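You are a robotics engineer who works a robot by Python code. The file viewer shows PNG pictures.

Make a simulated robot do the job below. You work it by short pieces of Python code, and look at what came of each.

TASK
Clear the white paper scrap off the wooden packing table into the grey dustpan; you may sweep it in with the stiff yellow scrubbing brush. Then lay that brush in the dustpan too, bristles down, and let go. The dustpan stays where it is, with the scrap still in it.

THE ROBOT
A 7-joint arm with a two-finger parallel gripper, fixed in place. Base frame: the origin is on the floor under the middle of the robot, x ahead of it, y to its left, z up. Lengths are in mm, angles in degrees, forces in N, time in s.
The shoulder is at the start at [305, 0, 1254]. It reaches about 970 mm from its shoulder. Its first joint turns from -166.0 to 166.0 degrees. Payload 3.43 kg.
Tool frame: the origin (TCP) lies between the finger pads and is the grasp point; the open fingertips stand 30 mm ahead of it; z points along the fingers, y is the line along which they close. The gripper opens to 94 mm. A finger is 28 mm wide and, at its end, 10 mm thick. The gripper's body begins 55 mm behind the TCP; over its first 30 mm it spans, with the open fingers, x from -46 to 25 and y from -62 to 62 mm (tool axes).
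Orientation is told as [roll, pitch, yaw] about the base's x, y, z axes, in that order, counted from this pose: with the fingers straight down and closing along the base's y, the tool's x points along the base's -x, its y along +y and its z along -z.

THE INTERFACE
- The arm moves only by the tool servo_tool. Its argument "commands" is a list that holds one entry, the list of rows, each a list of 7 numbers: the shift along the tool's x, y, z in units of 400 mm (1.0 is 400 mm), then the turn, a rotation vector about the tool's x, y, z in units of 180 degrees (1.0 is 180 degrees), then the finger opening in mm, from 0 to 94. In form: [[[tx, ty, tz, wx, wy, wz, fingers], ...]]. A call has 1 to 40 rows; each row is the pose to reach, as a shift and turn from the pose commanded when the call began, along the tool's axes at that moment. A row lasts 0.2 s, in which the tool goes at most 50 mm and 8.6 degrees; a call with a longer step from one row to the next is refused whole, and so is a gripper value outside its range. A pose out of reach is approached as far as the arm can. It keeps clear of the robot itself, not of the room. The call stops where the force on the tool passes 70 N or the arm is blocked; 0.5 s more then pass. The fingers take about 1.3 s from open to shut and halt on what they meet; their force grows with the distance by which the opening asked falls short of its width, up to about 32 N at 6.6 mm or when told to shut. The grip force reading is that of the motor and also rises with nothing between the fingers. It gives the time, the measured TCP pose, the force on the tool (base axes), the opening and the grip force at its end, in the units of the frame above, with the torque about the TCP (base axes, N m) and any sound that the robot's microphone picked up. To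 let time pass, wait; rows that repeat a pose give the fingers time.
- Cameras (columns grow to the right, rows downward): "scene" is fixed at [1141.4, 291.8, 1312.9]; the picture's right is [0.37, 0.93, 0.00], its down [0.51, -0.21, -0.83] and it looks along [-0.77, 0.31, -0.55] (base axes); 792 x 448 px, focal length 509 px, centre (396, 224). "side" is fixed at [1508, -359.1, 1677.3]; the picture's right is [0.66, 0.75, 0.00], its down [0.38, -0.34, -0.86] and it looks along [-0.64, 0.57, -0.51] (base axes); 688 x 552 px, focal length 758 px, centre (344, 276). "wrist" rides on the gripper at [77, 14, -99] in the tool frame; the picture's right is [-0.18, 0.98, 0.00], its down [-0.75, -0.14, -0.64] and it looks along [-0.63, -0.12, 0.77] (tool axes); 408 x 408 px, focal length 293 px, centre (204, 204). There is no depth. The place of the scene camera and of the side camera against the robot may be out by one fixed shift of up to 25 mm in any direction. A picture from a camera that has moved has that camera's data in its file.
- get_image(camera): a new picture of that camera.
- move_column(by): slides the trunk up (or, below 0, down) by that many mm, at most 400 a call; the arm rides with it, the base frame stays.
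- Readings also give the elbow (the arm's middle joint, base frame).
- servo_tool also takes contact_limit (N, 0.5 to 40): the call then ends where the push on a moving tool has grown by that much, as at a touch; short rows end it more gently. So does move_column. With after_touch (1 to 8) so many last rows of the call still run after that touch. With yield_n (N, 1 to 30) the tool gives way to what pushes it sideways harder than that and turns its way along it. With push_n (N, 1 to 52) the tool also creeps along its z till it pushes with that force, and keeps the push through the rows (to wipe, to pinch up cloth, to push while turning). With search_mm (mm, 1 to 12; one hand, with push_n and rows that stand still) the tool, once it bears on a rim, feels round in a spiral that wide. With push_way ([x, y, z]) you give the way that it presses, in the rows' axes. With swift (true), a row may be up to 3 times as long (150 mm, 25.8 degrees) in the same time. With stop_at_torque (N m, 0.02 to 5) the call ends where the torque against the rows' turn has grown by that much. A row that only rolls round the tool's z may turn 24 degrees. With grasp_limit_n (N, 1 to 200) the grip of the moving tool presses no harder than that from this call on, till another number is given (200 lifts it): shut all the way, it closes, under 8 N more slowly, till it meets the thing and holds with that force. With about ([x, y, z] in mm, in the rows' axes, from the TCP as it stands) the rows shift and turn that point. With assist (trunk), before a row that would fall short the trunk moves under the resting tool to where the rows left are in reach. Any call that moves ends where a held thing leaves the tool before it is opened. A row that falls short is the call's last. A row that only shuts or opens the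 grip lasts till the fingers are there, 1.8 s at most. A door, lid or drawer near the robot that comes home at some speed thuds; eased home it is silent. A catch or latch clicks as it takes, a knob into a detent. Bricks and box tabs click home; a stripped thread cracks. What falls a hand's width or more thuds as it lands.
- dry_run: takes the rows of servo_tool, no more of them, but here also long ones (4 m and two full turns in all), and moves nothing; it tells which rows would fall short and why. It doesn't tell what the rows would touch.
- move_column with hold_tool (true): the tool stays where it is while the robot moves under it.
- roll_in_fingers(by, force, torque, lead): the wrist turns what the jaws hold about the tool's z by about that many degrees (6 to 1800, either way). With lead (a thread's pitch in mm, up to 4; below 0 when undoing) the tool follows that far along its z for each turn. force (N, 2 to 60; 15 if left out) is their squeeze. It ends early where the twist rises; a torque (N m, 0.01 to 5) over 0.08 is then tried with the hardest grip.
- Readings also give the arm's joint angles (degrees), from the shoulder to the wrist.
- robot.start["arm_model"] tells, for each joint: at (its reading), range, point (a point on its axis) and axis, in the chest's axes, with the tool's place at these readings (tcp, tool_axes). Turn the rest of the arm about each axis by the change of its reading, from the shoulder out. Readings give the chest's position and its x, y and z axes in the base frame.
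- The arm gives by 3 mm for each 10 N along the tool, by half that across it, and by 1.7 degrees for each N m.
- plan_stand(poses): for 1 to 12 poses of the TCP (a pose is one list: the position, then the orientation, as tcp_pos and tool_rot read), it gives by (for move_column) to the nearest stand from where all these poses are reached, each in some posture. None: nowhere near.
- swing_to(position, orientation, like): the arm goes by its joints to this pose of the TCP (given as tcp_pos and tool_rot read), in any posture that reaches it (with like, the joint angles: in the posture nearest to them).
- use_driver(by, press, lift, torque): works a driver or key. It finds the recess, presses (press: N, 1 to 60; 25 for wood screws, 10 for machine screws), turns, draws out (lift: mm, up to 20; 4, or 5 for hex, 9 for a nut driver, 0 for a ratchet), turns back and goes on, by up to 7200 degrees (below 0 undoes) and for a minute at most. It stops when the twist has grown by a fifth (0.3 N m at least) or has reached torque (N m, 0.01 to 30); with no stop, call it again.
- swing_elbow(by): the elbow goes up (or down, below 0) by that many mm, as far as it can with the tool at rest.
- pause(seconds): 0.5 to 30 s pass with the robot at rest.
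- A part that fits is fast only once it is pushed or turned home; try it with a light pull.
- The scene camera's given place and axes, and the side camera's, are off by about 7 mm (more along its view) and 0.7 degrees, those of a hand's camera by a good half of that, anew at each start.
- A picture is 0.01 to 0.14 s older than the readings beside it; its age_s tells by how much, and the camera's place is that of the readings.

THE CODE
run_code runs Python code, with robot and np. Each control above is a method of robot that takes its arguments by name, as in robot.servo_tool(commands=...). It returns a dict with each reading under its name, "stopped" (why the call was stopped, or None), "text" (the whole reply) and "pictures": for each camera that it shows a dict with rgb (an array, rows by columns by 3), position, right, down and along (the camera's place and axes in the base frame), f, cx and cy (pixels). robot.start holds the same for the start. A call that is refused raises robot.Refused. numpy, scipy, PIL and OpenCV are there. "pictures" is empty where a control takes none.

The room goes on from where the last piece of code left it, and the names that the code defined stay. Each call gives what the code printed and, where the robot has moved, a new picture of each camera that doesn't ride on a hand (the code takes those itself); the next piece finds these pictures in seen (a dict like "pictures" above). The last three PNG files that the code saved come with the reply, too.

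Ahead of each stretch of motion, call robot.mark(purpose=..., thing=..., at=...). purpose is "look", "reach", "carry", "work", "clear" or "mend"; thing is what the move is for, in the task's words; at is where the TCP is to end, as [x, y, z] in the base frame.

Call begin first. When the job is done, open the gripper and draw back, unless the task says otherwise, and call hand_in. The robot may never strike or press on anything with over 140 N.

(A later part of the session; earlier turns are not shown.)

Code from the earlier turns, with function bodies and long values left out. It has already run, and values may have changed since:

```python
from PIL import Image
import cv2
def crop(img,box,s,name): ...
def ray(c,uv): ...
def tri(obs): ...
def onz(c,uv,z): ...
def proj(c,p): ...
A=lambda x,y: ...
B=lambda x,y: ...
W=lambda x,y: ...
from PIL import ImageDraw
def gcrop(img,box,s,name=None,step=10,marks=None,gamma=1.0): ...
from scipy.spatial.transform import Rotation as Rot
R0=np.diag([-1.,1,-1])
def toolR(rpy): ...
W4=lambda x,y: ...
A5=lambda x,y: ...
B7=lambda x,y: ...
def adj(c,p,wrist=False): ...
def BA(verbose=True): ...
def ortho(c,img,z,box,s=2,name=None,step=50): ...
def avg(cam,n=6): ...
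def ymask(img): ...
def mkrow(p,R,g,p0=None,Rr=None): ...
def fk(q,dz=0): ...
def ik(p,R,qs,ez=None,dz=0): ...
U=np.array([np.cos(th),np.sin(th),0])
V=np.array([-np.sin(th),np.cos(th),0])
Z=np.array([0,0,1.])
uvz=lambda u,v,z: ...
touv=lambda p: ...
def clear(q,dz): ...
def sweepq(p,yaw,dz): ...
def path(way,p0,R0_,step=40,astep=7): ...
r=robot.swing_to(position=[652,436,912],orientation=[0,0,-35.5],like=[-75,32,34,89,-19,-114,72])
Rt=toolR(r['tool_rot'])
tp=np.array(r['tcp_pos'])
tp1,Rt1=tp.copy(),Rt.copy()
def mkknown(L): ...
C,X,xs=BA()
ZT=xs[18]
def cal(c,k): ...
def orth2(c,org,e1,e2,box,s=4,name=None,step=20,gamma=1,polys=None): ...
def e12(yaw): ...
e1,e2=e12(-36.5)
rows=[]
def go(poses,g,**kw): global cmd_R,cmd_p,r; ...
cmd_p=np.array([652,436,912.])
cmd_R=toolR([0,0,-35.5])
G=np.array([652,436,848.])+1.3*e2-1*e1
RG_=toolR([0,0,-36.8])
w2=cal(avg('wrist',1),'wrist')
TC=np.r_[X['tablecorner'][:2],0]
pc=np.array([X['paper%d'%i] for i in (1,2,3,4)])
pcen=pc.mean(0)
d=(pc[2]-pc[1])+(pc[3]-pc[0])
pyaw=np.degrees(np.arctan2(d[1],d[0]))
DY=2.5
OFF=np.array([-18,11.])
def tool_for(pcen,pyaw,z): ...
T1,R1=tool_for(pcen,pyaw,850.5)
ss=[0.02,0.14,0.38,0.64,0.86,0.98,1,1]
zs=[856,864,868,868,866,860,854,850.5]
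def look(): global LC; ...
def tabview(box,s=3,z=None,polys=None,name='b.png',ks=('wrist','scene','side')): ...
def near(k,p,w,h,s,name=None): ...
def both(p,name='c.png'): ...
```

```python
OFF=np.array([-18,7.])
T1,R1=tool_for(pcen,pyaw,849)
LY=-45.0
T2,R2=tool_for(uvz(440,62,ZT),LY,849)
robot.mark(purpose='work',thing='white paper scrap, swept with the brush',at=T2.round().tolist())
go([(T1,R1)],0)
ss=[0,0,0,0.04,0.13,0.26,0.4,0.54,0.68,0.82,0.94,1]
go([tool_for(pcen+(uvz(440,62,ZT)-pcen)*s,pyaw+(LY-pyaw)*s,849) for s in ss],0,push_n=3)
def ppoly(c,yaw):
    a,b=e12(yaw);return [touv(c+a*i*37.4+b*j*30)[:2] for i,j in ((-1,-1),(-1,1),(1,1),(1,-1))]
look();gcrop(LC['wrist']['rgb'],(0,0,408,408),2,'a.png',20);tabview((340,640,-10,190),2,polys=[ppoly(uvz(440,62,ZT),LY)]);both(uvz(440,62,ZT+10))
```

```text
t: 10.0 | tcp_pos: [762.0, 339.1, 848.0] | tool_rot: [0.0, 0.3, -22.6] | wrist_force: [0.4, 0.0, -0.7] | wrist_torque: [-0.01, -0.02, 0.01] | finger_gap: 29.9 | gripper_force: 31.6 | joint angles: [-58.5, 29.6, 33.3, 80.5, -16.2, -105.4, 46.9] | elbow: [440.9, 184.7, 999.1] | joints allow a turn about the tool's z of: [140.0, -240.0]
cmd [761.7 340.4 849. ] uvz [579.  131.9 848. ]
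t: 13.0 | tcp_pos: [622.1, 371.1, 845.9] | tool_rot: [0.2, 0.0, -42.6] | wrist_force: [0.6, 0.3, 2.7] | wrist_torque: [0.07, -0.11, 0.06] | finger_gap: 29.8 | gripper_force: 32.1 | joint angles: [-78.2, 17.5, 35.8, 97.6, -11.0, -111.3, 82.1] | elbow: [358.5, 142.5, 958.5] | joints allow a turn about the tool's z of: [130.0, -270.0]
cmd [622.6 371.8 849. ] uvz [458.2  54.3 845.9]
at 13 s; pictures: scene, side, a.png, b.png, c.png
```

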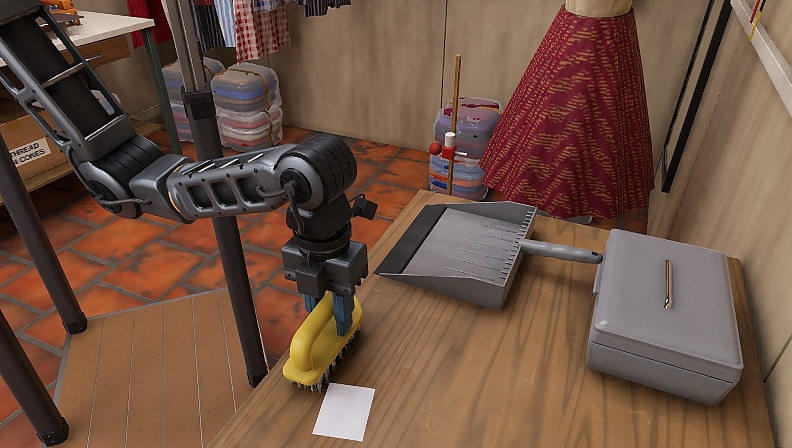

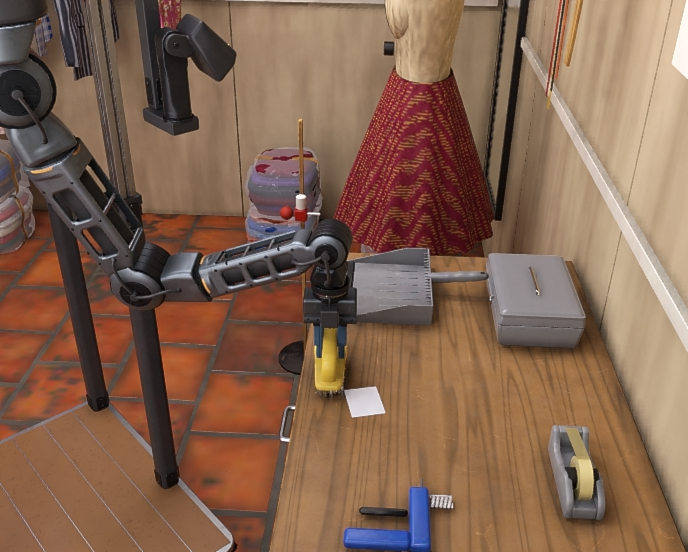

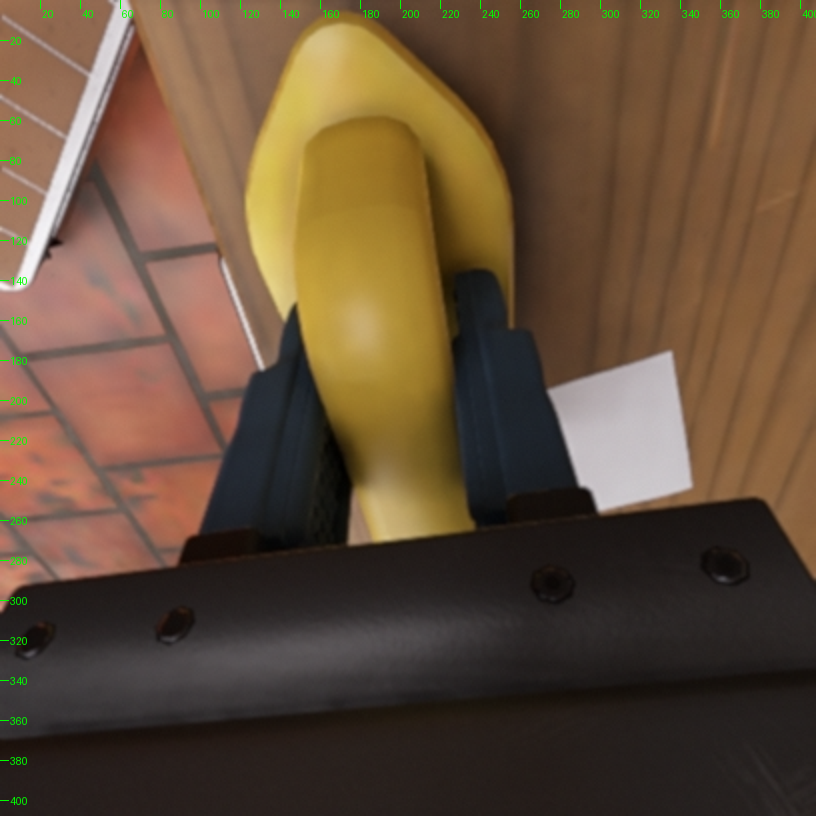

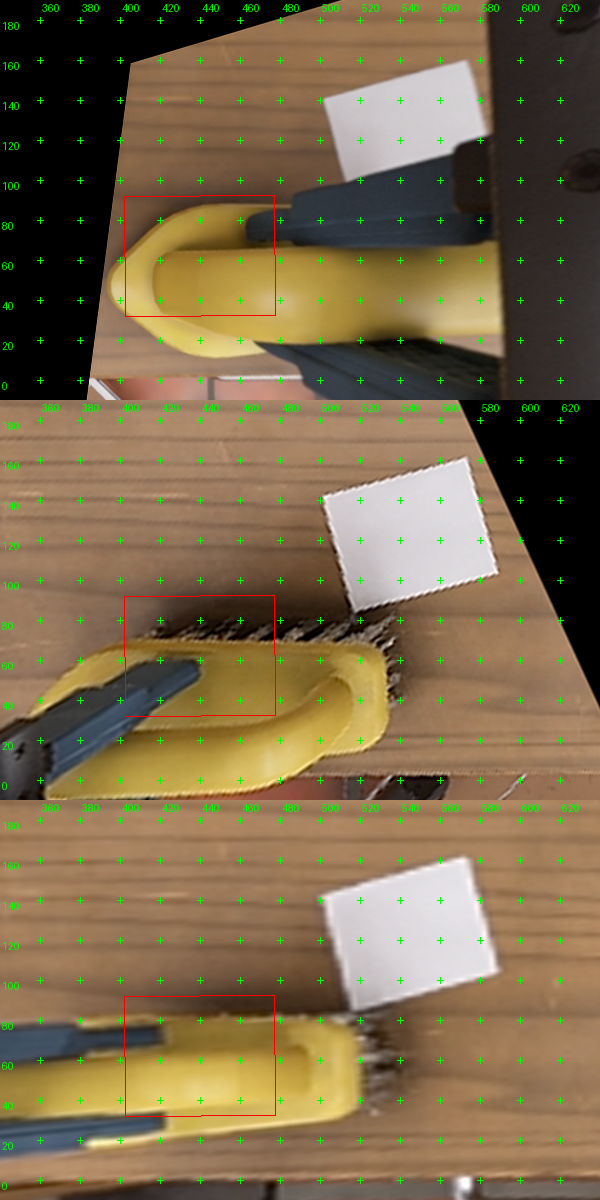

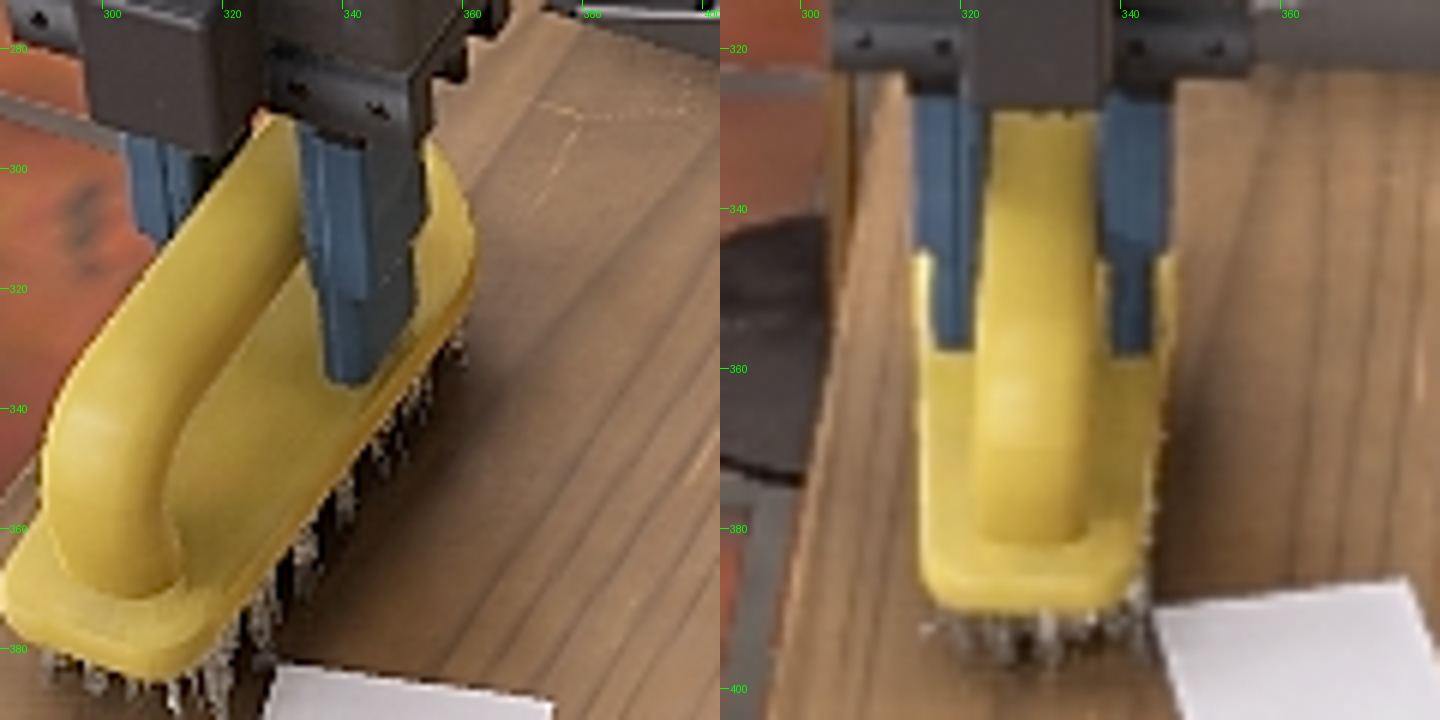

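```python
tp=np.array(r['tcp_pos']);a,b=e12(r['tool_rot'][2])
ims=[orth2(w2,np.array([651.6,438.5,809]),*e12(-36.8),(-100,110,-45,45),4,step=10)]
ims+=[orth2(LC[k],np.r_[tp[:2],808],a,b,(-100,110,-45,45),4,step=10) for k in ('wrist','scene','side')]
Image.fromarray(np.vstack([np.array(i) for i in ims])).save('a.png')
gcrop(LC['scene']['rgb'],(270,280,390,448),8,'b.png',10,gamma=0.8)
gcrop(LC['wrist']['rgb'],(255,160,365,270),9,'c.png',10)
print(r['text'])
```

```text
t: 13.0
tcp_pos: [622.1, 371.1, 845.9]
tool_rot: [0.2, 0.0, -42.6]
wrist_force: [0.6, 0.3, 2.7]
wrist_torque: [0.07, -0.11, 0.06]
finger_gap: 29.8
gripper_force: 32.1
joint angles: [-78.2, 17.5, 35.8, 97.6, -11.0, -111.3, 82.1]
elbow: [358.5, 142.5, 958.5]
joints allow a turn about the tool's z of: [130.0, -270.0]
trunk travel left (down, up): [-447.0, 43.0]
chest position: [307.0, 0.4, 1330.3]
chest axes: [[1.0, 0.0, -0.0013], [0.0, 1.0, -0.0008], [0.0013, 0.0008, 1.0]]
at 13 s; pictures: a.png, b.png, c.png
```

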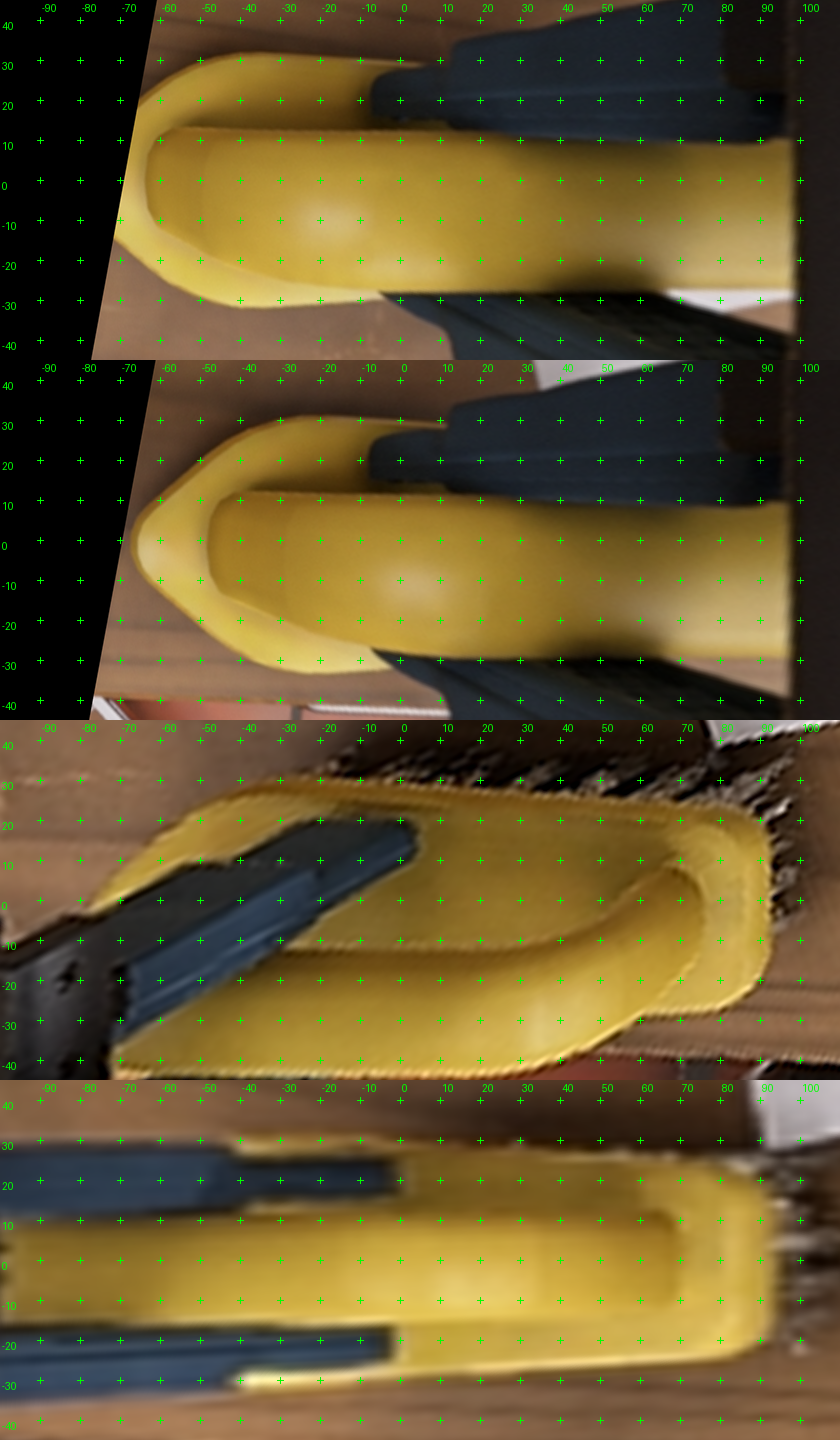

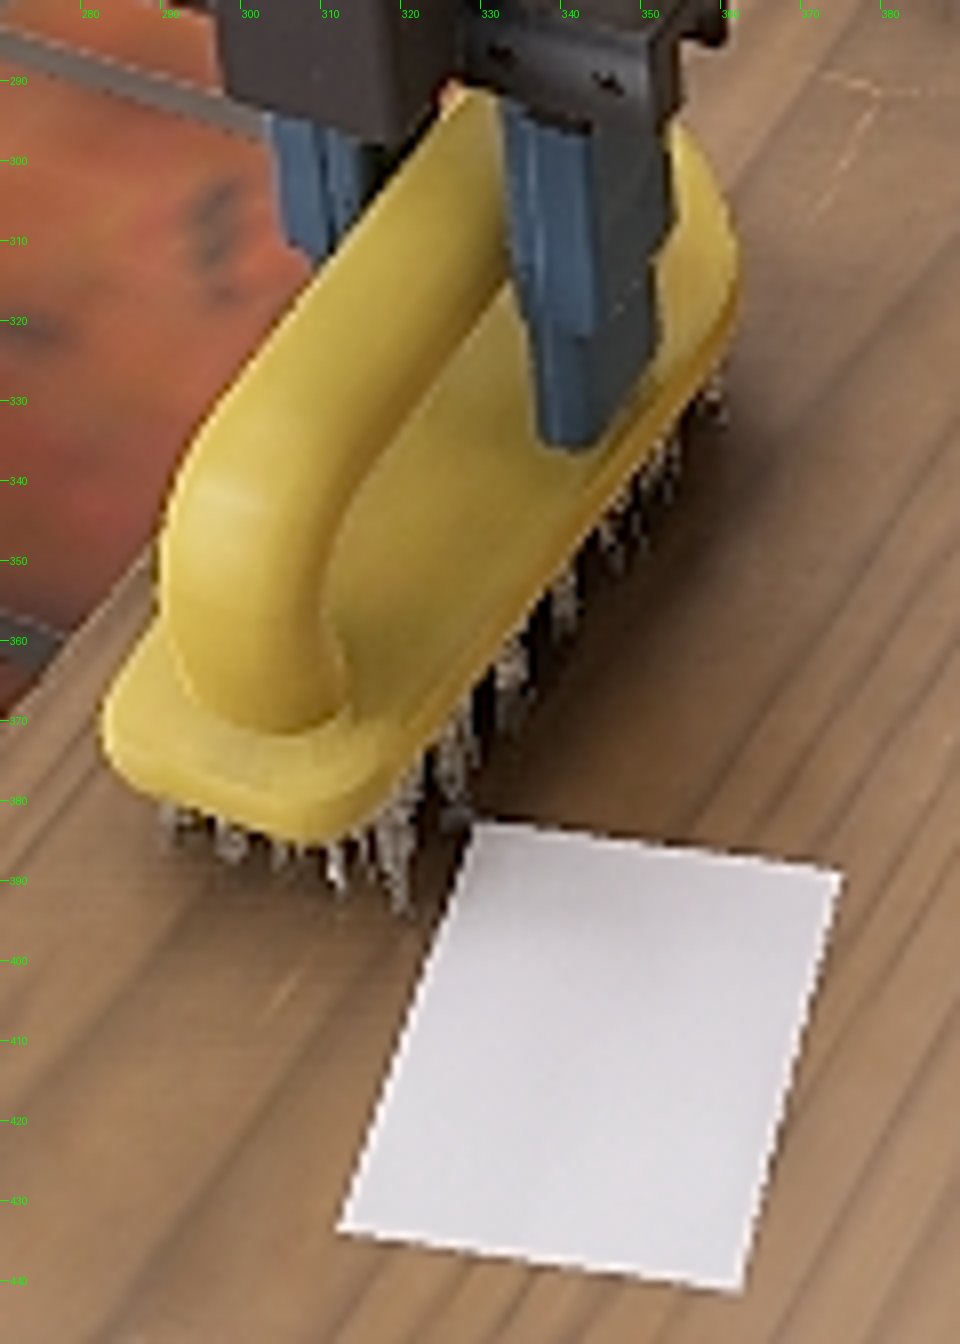

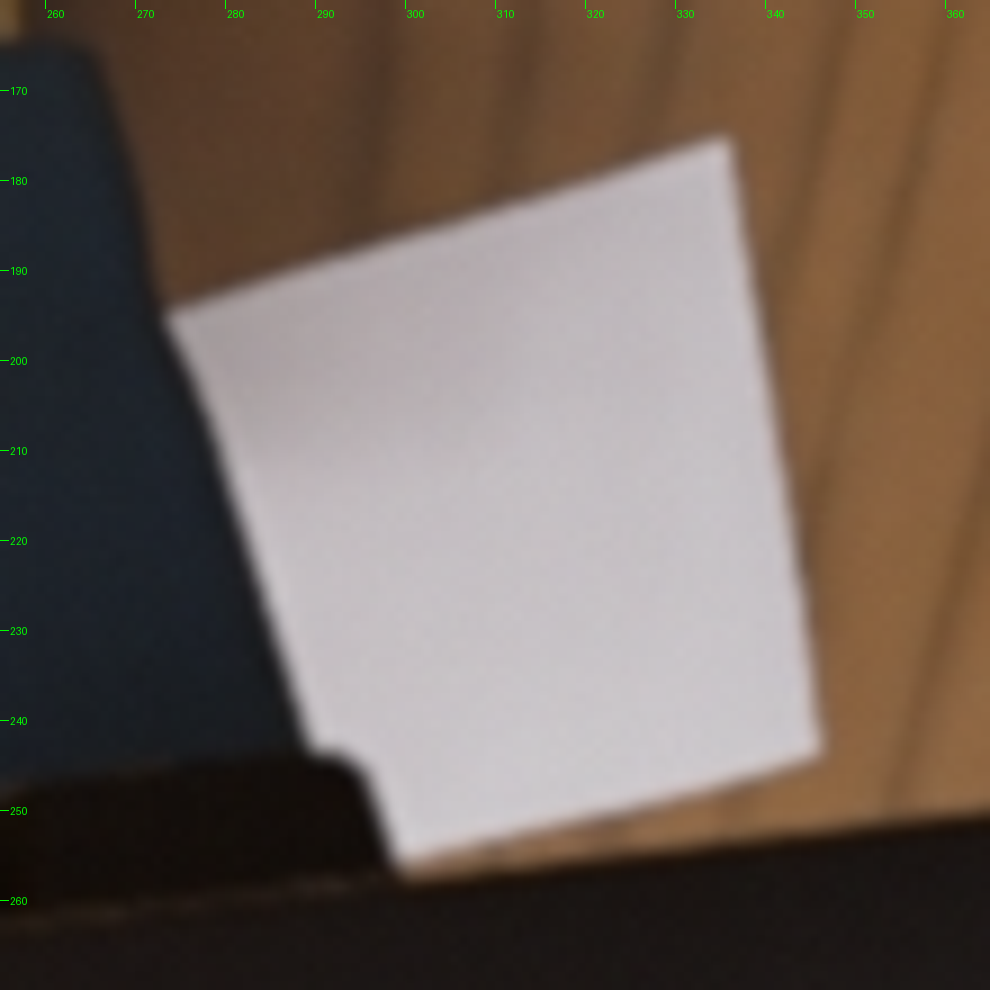

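```python
def paper_fit(k,box,z=None,s=4):
    c=LC[k];x0,x1,y0,y1=box
    im=np.array(orth2(c,TC+Z*(ZT if z is None else z),U,V,box,s,step=5000)).astype(float)
    bl=im[...,2];m=((bl>0.5*(np.median(bl)+np.percentile(bl,99)))&(bl>0.75*im[...,0])).astype(np.uint8)
    cs,_=cv2.findContours(m,cv2.RETR_EXTERNAL,cv2.CHAIN_APPROX_NONE)
    c=max(cs,key=cv2.contourArea)[:,0].astype('f4')
    pts=np.c_[x0+(c[:,0]+.5)/s,y1-(c[:,1]+.5)/s].astype('f4')
    rc=cv2.minAreaRect(pts);return np.round(rc[0],1),np.round(rc[1],1),round(rc[2],1)
for k in ('scene','side'): print(paper_fit(k,(470,630,60,190)))
TY=-45.6
cmd_p[2]=845.4
def RT(yaw,tilt=0):  # yaw in the table frame; tilt swings the fingers toward +v
    return Rot.from_rotvec(Z*np.radians(yaw)).as_matrix()@Rot.from_rotvec(U*np.radians(tilt)).as_matrix()@toolR([0,0,TY])
print(np.round(RT(0,90),2))
def rpy(R): return Rot.from_matrix(R@R0.T).as_euler('xyz',degrees=True)
for uu in (545,480,620):
    way=[(uvz(458,54,868),RT(3)),(uvz(504,175,868),RT(11.5)),(uvz(504,175,847),RT(11.5)),(uvz(uu-25,67,847),RT(-4)),(uvz(uu-25,85,847),RT(-4)),(uvz(uu-25,85,905),RT(-4)),
     (uvz(uu-10,-20,890),RT(0,40)),(uvz(uu,-75,800),RT(0,85)),(uvz(uu,-70,782),RT(0,90)),(uvz(uu,-33,782),RT(0,90)),(uvz(uu,-33,820),RT(0,90)),(uvz(330,-10,880),RT(0,65)),(uvz(190,120,880),RT(0,45)),(uvz(180,165,845),RT(0,45)),(uvz(190,130,910),RT(0,35)),(uvz(uu-10,85,910),RT(-4)),(uvz(uu-10,85,848),RT(-4)),(uvz(uu-10,85,900),RT(-4)),(uvz(180,120,900),RT(0)),(uvz(180,120,850),RT(0)),(uvz(180,120,950),RT(0))]
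    print(uu,robot.dry_run(commands=[[mkrow(p,R,0) for p,R in way]])['text'])
    print(robot.plan_stand(poses=[[*uvz(uu,-33,782),*rpy(RT(0,90))]])['text'])
```

```text
(array([545.1, 122.5]), array([75.7, 60.8]), 15.3)
(array([545.2, 123.1]), array([76.5, 61.4]), 15.3)
[[-0.7   0.    0.71]
 [ 0.71  0.    0.7 ]
 [-0.    1.   -0.  ]]
545 every row is in reach
by: 0.0
480 every row is in reach
by: 0.0
620 every row is in reach
by: 0.0
at 13 s; pictures: scene, side
```

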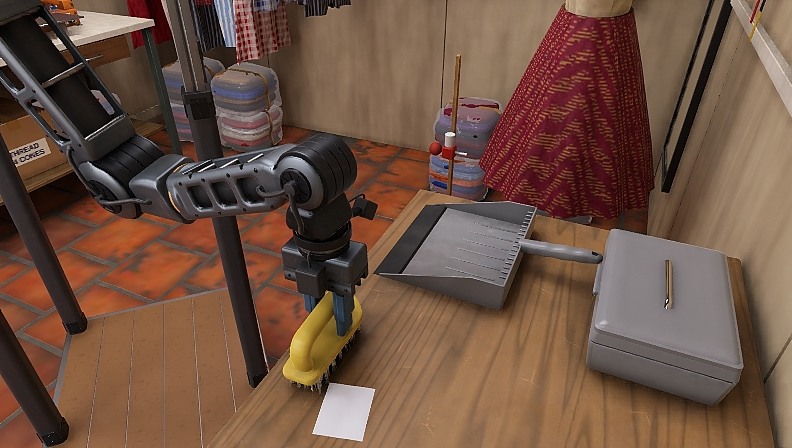

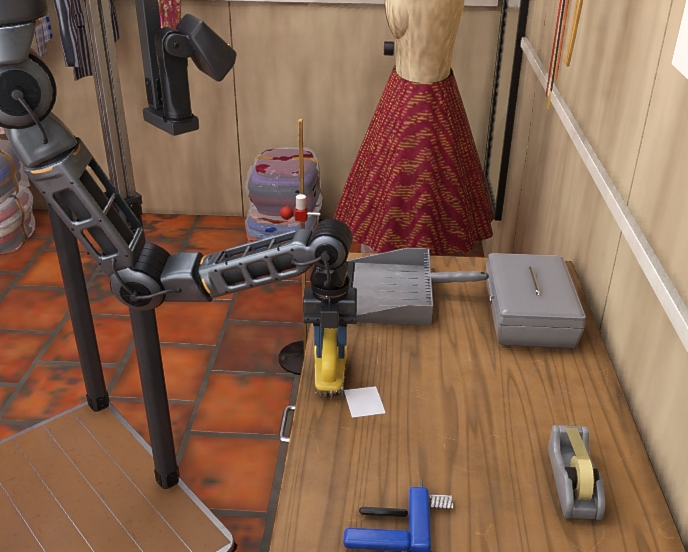

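```python
def behind(cu,cv,yaw,dist,z):
    a=np.radians(yaw);aa=np.array([np.cos(a),np.sin(a)]);n=np.array([-np.sin(a),np.cos(a)])
    t=np.array([cu,cv])+dist*n-22*aa
    return uvz(t[0],t[1],z),RT(yaw-4)
Tb,Rb=behind(545.1,122.6,15.3,66,847.2)
robot.mark(purpose='mend',thing='yellow scrubbing brush behind the white paper scrap',at=Tb.round().tolist())
S=cmd_p.copy()
ss=[0.0,0.06,0.25,0.5,0.75,0.93,1,1,1];zs=[853,862,867,868,867,862,854,849.5,847.2]
go([(np.r_[(S+(Tb-S)*s)[:2],z],RT(3.1+(11.3-3.1)*s)) for s,z in zip(ss,zs)],0)
look();gcrop(LC['wrist']['rgb'],(0,0,408,408),2,'a.png',20);both(uvz(540,140,ZT+10))
```

```text
t: 15.3 | tcp_pos: [746.4, 425.5, 847.5] | tool_rot: [-0.2, 0.0, -34.3] | wrist_force: [-0.8, 0.0, -1.4] | wrist_torque: [0.02, 0.0, 0.02] | finger_gap: 29.9 | gripper_force: 32.1 | joint angles: [-61.4, 36.0, 30.7, 69.0, -17.9, -100.5, 66.8] | elbow: [449.4, 221.9, 1026.8] | joints allow a turn about the tool's z of: [120.0, -260.0]
cmd [746.  424.9 847.2] uvz [506.3 181.2 847.5]
at 15 s; pictures: scene, side, a.png, c.png
```

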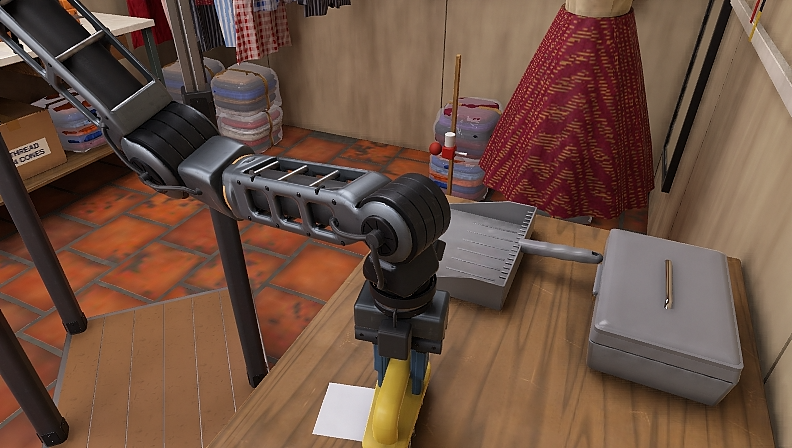

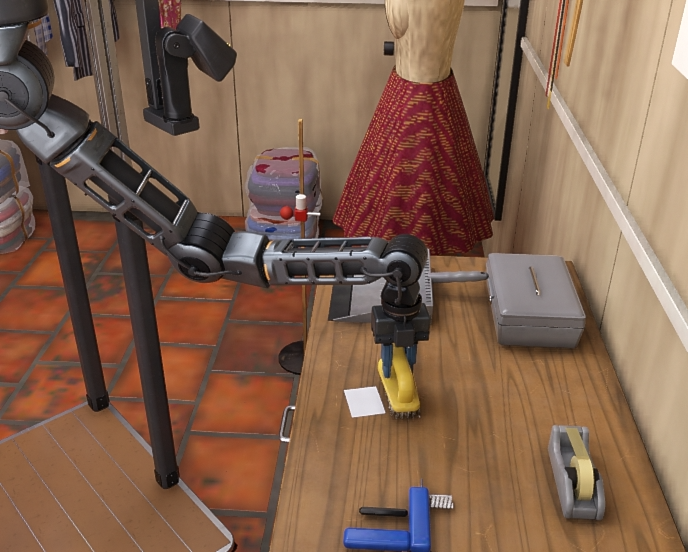

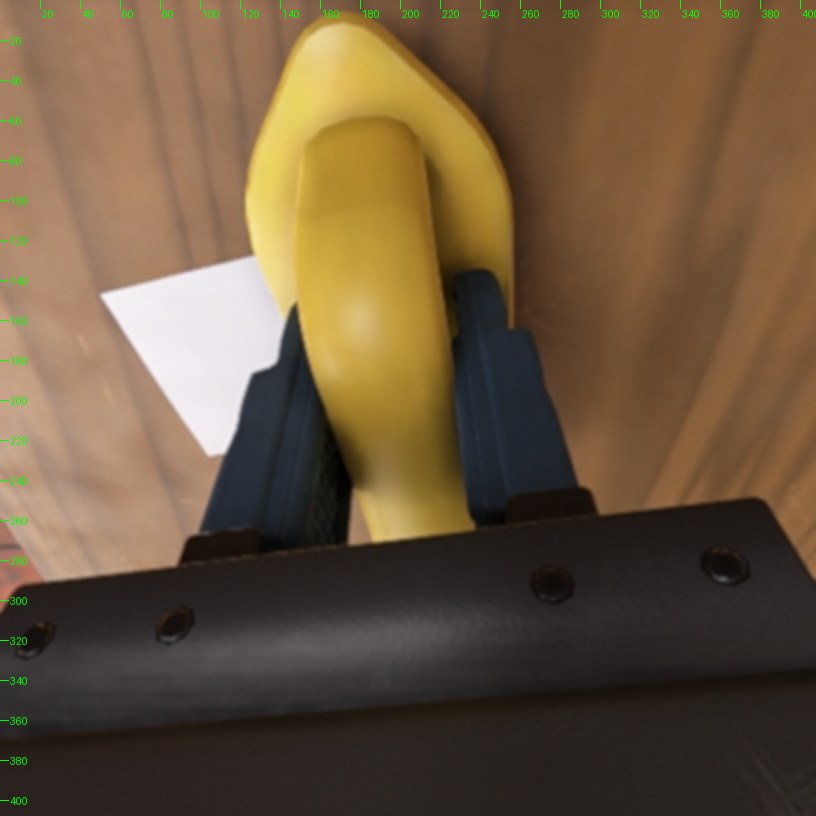

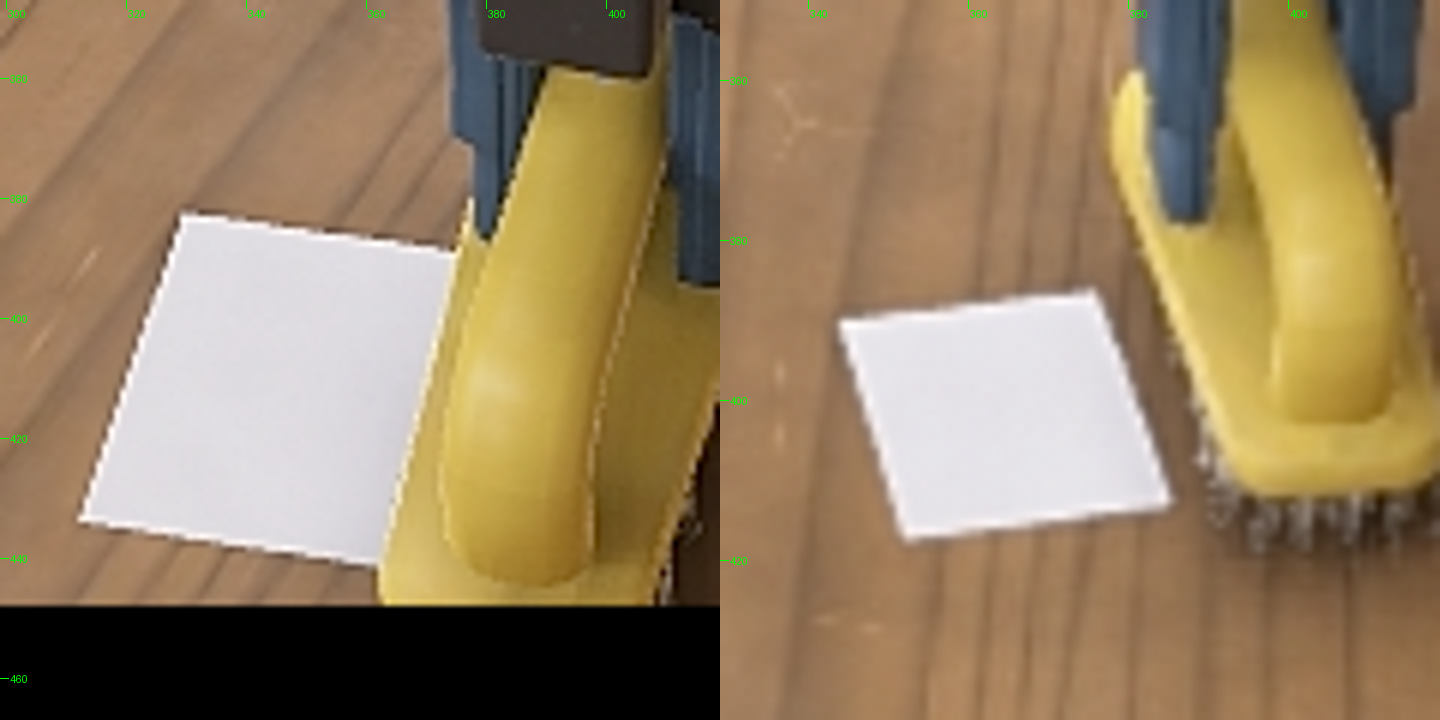

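```python
ZS=845.2
Te,Re=behind(553,80,9,56,ZS)
robot.mark(purpose='work',thing='white paper scrap, swept toward the table edge',at=Te.round().tolist())
ps=[behind(545.1,122.6,15.3,64,ZS),behind(545.1,122.6,15.3,59,ZS)]
ps+=[behind(545.1+7.9*s,122.6-42.6*s,15.3-6.3*s,56,ZS) for s in np.linspace(0.08,1,6)]
go(ps,0)
look();gcrop(LC['wrist']['rgb'],(0,0,408,408),2,'a.png',20);both(uvz(545,100,ZT+10));tabview((440,680,-20,180),2)
for k in ('scene','side'): print(paper_fit(k,(470,630,20,170)))
```

```text
t: 17.3 | tcp_pos: [724.0, 378.3, 846.3] | tool_rot: [0.1, 0.0, -40.6] | wrist_force: [0.7, -0.2, -0.2] | wrist_torque: [0.01, -0.02, -0.03] | finger_gap: 30.0 | gripper_force: 31.8 | joint angles: [-64.4, 28.5, 33.2, 81.7, -15.7, -105.4, 70.7] | elbow: [418.6, 189.5, 994.4] | joints allow a turn about the tool's z of: [120.0, -260.0]
cmd [722.5 379.4 845.2] uvz [524.4 132.2 846.3]
(array([554.6,  70.1]), array([76.4, 46.6]), 8.9)
(array([553.7,  77.9]), array([77.4, 61.4]), 8.1)
at 17 s; pictures: scene, side, a.png, c.png, b.png
```

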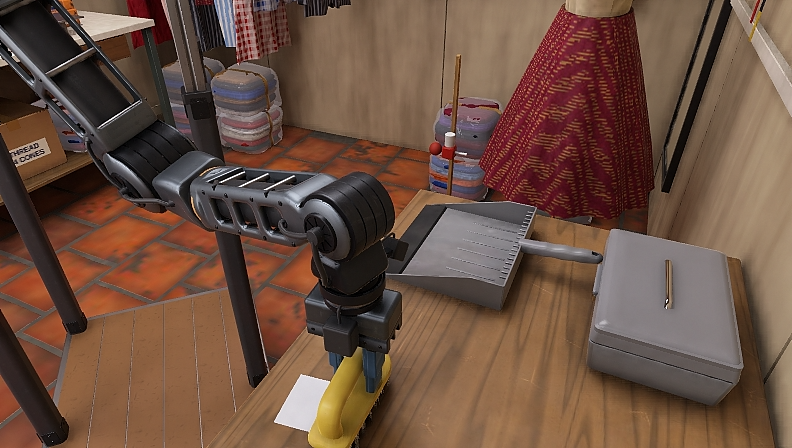

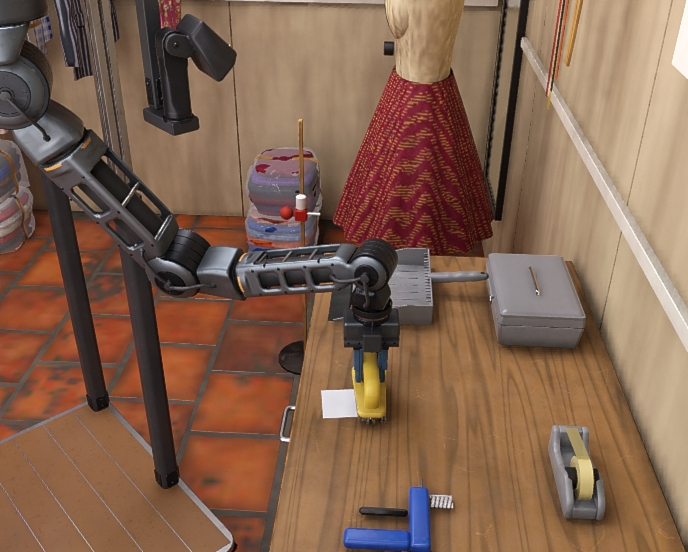

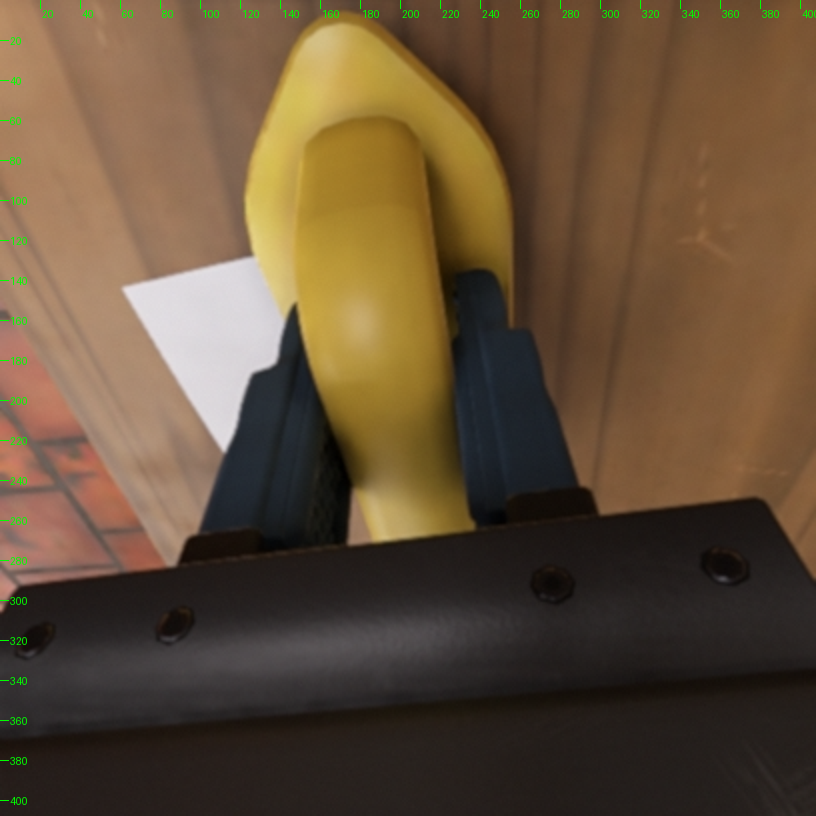

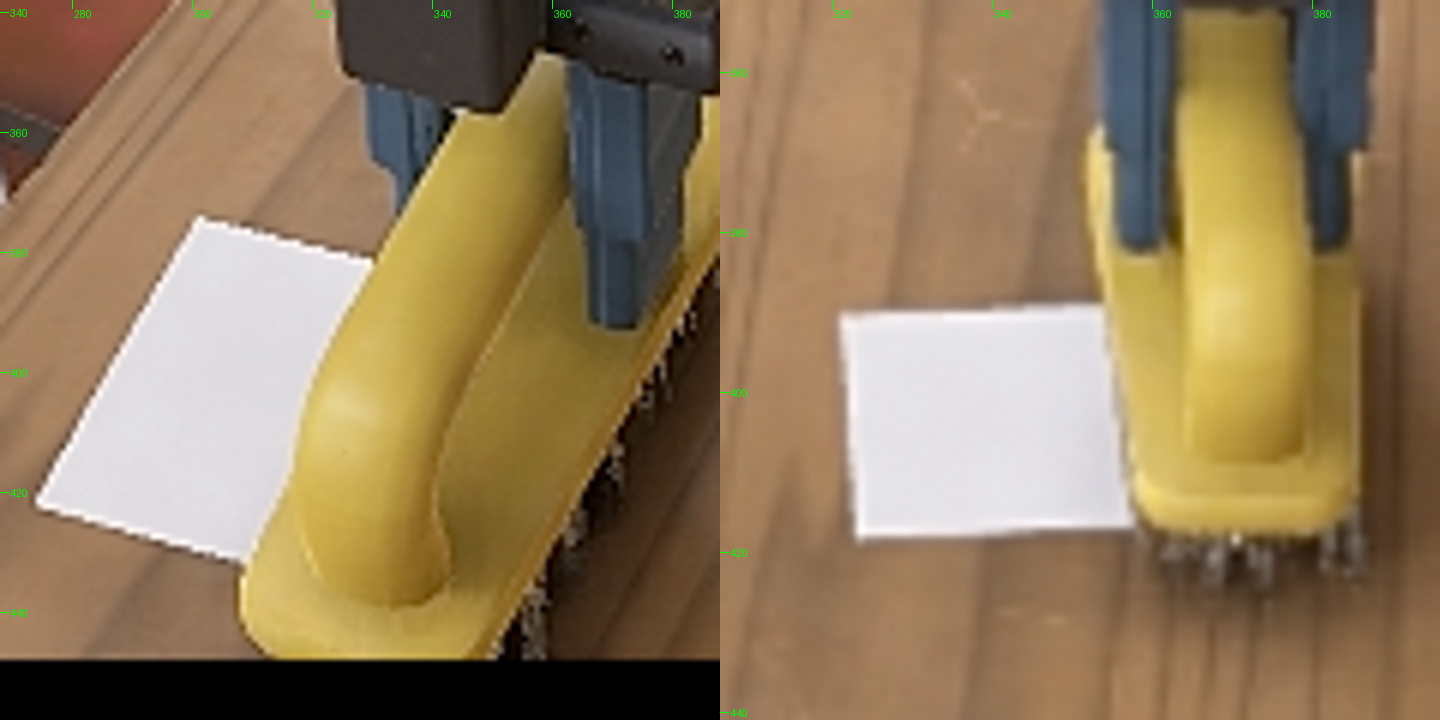

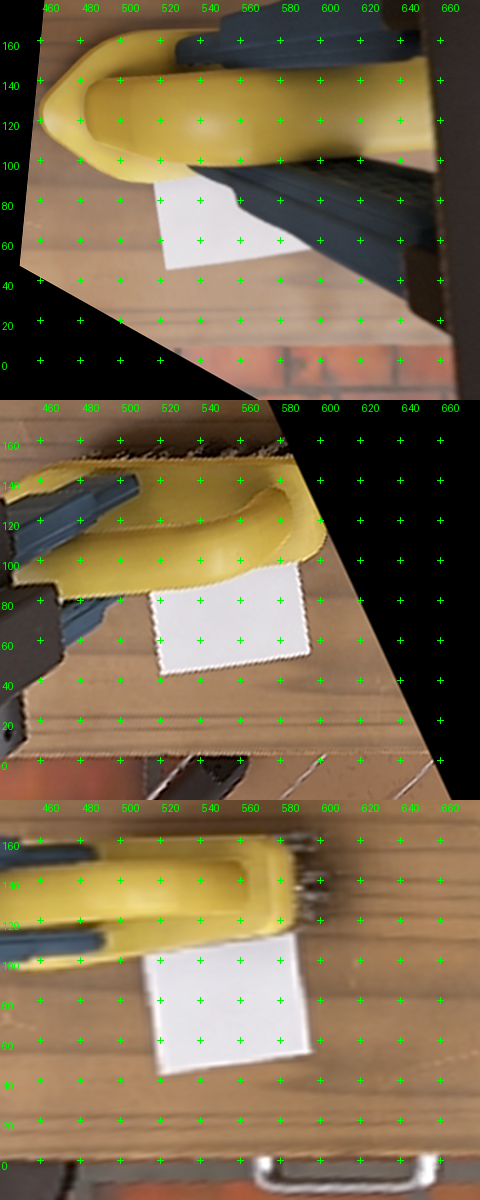

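```python
Te,Re=behind(556,15.3,0.5,56,ZS)
robot.mark(purpose='work',thing='white paper scrap, swept to the table edge',at=Te.round().tolist())
ss=[0.1,0.23,0.36,0.49,0.62,0.74,0.84,0.92,0.97,1]
go([behind(553+3*s,80+(15.3-80)*s,9-8.5*min(1,s*1.4),56,ZS-0.2) for s in ss],0)
look();gcrop(LC['wrist']['rgb'],(0,0,408,408),2,'a.png',20);both(uvz(555,30,ZT+5));tabview((440,680,-40,110),3)
for k in ('scene','side'): print(paper_fit(k,(470,630,-40,110)))
```

```text
t: 20.1 | tcp_pos: [687.3, 329.0, 847.1] | tool_rot: [-0.2, -0.1, -49.2] | wrist_force: [-2.0, 0.8, 2.6] | wrist_torque: [0.04, -0.07, 0.0] | finger_gap: 30.0 | gripper_force: 32.3 | joint angles: [-70.0, 20.5, 38.1, 94.2, -13.3, -110.1, 78.2] | elbow: [384.3, 150.8, 965.1] | joints allow a turn about the tool's z of: [120.0, -270.0]
cmd [686.8 329.1 845. ] uvz [533.9  71.4 847.1]
(array([543.2,  -8.3]), array([109.7,  39.1]), 13.5)
(array([572.2,  11. ]), array([112.6,  57.7]), 3.0)
at 20 s; pictures: scene, side, a.png, c.png, b.png
```

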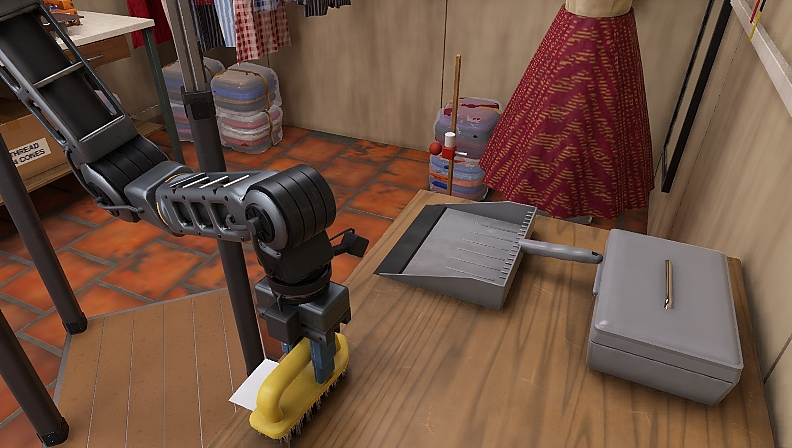

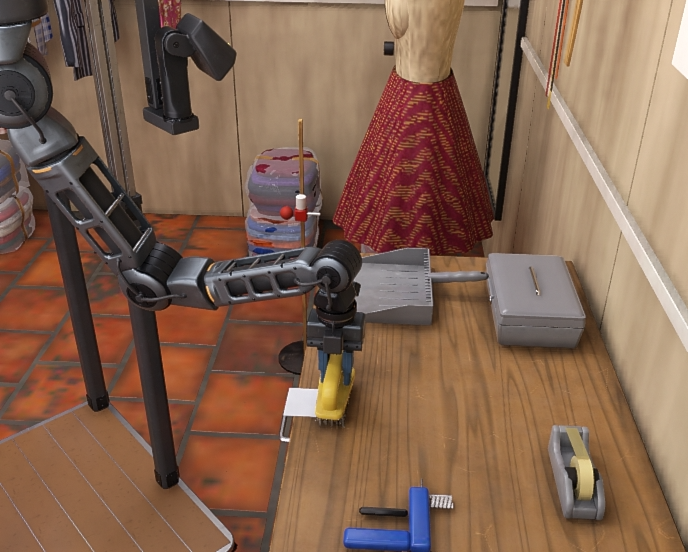

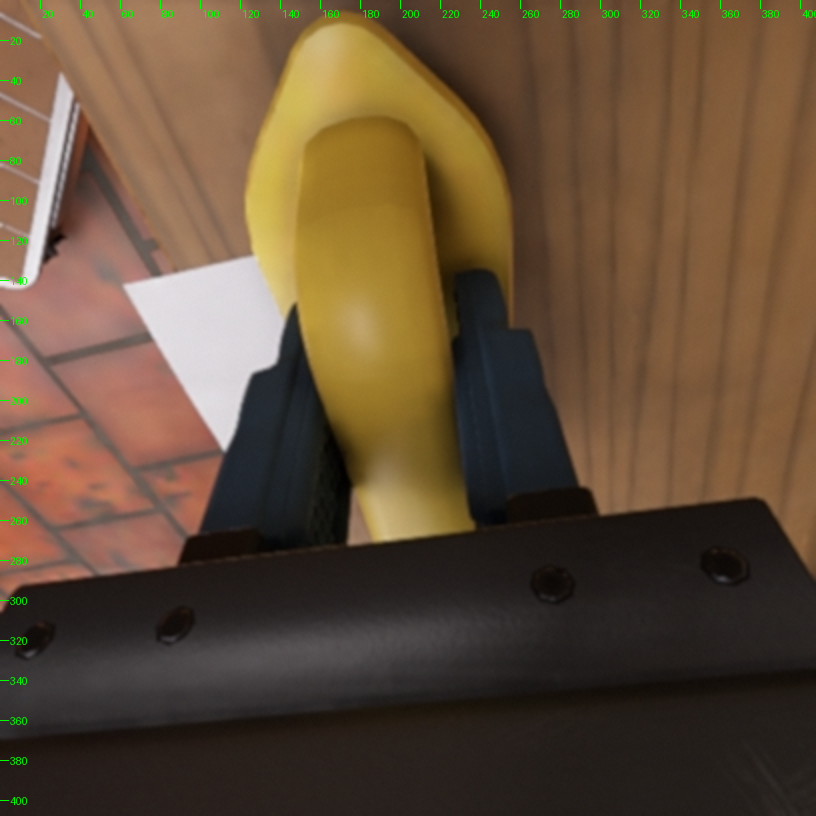

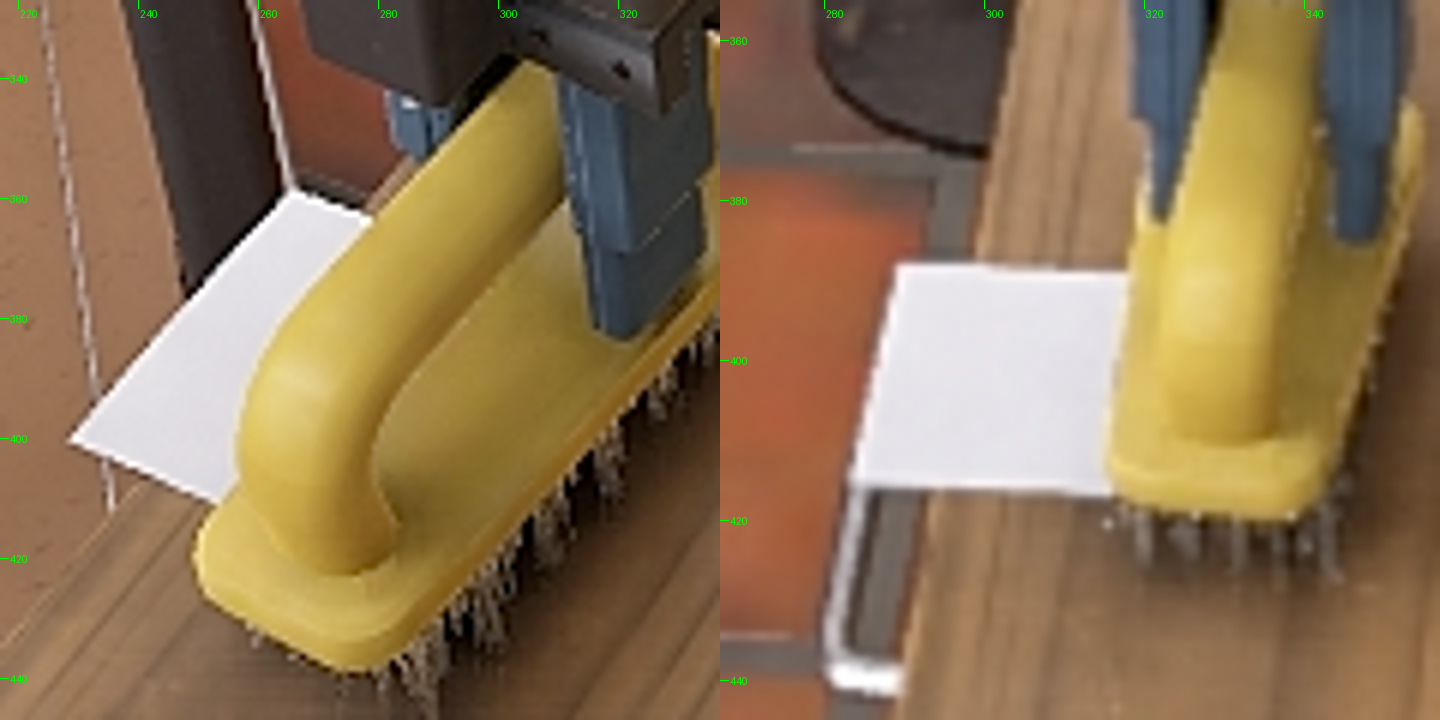

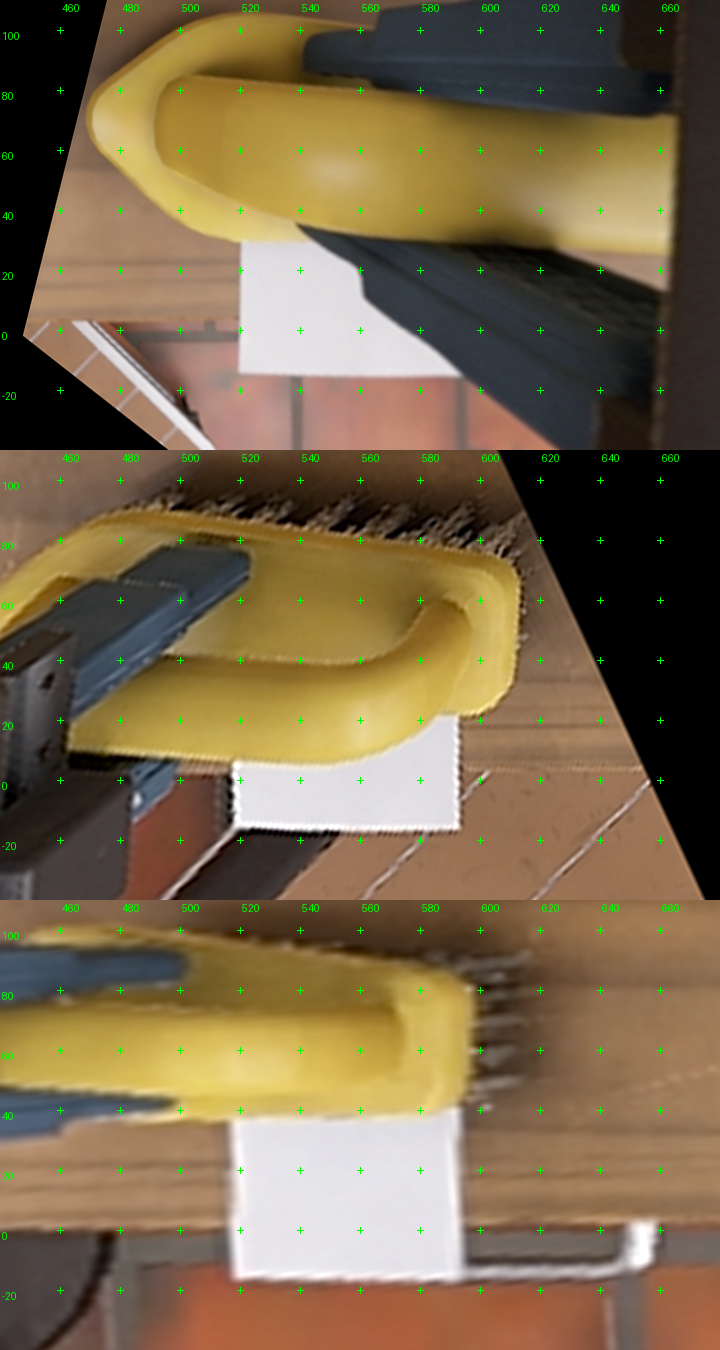

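```python
Tp,Rp=behind(556,15.3,0.5,56+22,846.2)
robot.mark(purpose='work',thing='white paper scrap, swept to the table edge',at=behind(556,12.8,0.5,56,ZS)[0].round().tolist())
go([behind(556,12.8,0.5,56,ZS)],0)
robot.mark(purpose='carry',thing='yellow scrubbing brush, stood behind the scrap',at=Tp.round().tolist())
go([behind(556,15.3,0.5,56+d,z) for d,z in ((3,847),(12,849),(20,848),(22,846.2))],0)
look();gcrop(LC['wrist']['rgb'],(0,0,408,408),2,'a.png',20);both(uvz(555,30,ZT+5));tabview((440,680,-40,130),3)
for uv in [(281,440),(289,440),(284,409)]:
    print([np.round(touv(onz(LC['side'],uv,z))) for z in (740,720,700)])
print([np.round(touv(onz(C['w1'],(0,0),z))) for z in (740,)])
```

```text
t: 20.8 | tcp_pos: [687.1, 326.6, 845.3] | tool_rot: [-0.1, -0.1, -49.2] | wrist_force: [0.3, 0.5, -0.8] | wrist_torque: [0.03, 0.0, -0.03] | finger_gap: 30.0 | gripper_force: 32.2 | joint angles: [-70.1, 20.1, 38.1, 94.7, -13.1, -110.2, 78.2] | elbow: [383.8, 150.2, 965.0] | joints allow a turn about the tool's z of: [120.0, -260.0]
cmd [685.  327.3 845.2] uvz [535.5  69.6 845.3]
t: 21.9 | tcp_pos: [702.4, 344.9, 845.6] | tool_rot: [-0.2, -0.1, -49.2] | wrist_force: [0.4, -0.4, 0.6] | wrist_torque: [0.01, -0.01, -0.02] | finger_gap: 30.0 | gripper_force: 31.8 | joint angles: [-68.2, 23.7, 37.3, 89.8, -14.9, -108.4, 77.6] | elbow: [396.8, 167.9, 974.5] | joints allow a turn about the tool's z of: [120.0, -270.0]
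cmd [702.4 344.6 846.2] uvz [533.1  93.4 845.6]
[array([611., -20., 740.]), array([590., -23., 720.]), array([569., -27., 700.])]
[array([610.,  -6., 740.]), array([589.,  -9., 720.]), array([567., -13., 700.])]
[array([529., -26., 740.]), array([506., -30., 720.]), array([483., -34., 700.])]
[array([374., -32., 740.])]
at 22 s; pictures: scene, side, a.png, c.png, b.png
```

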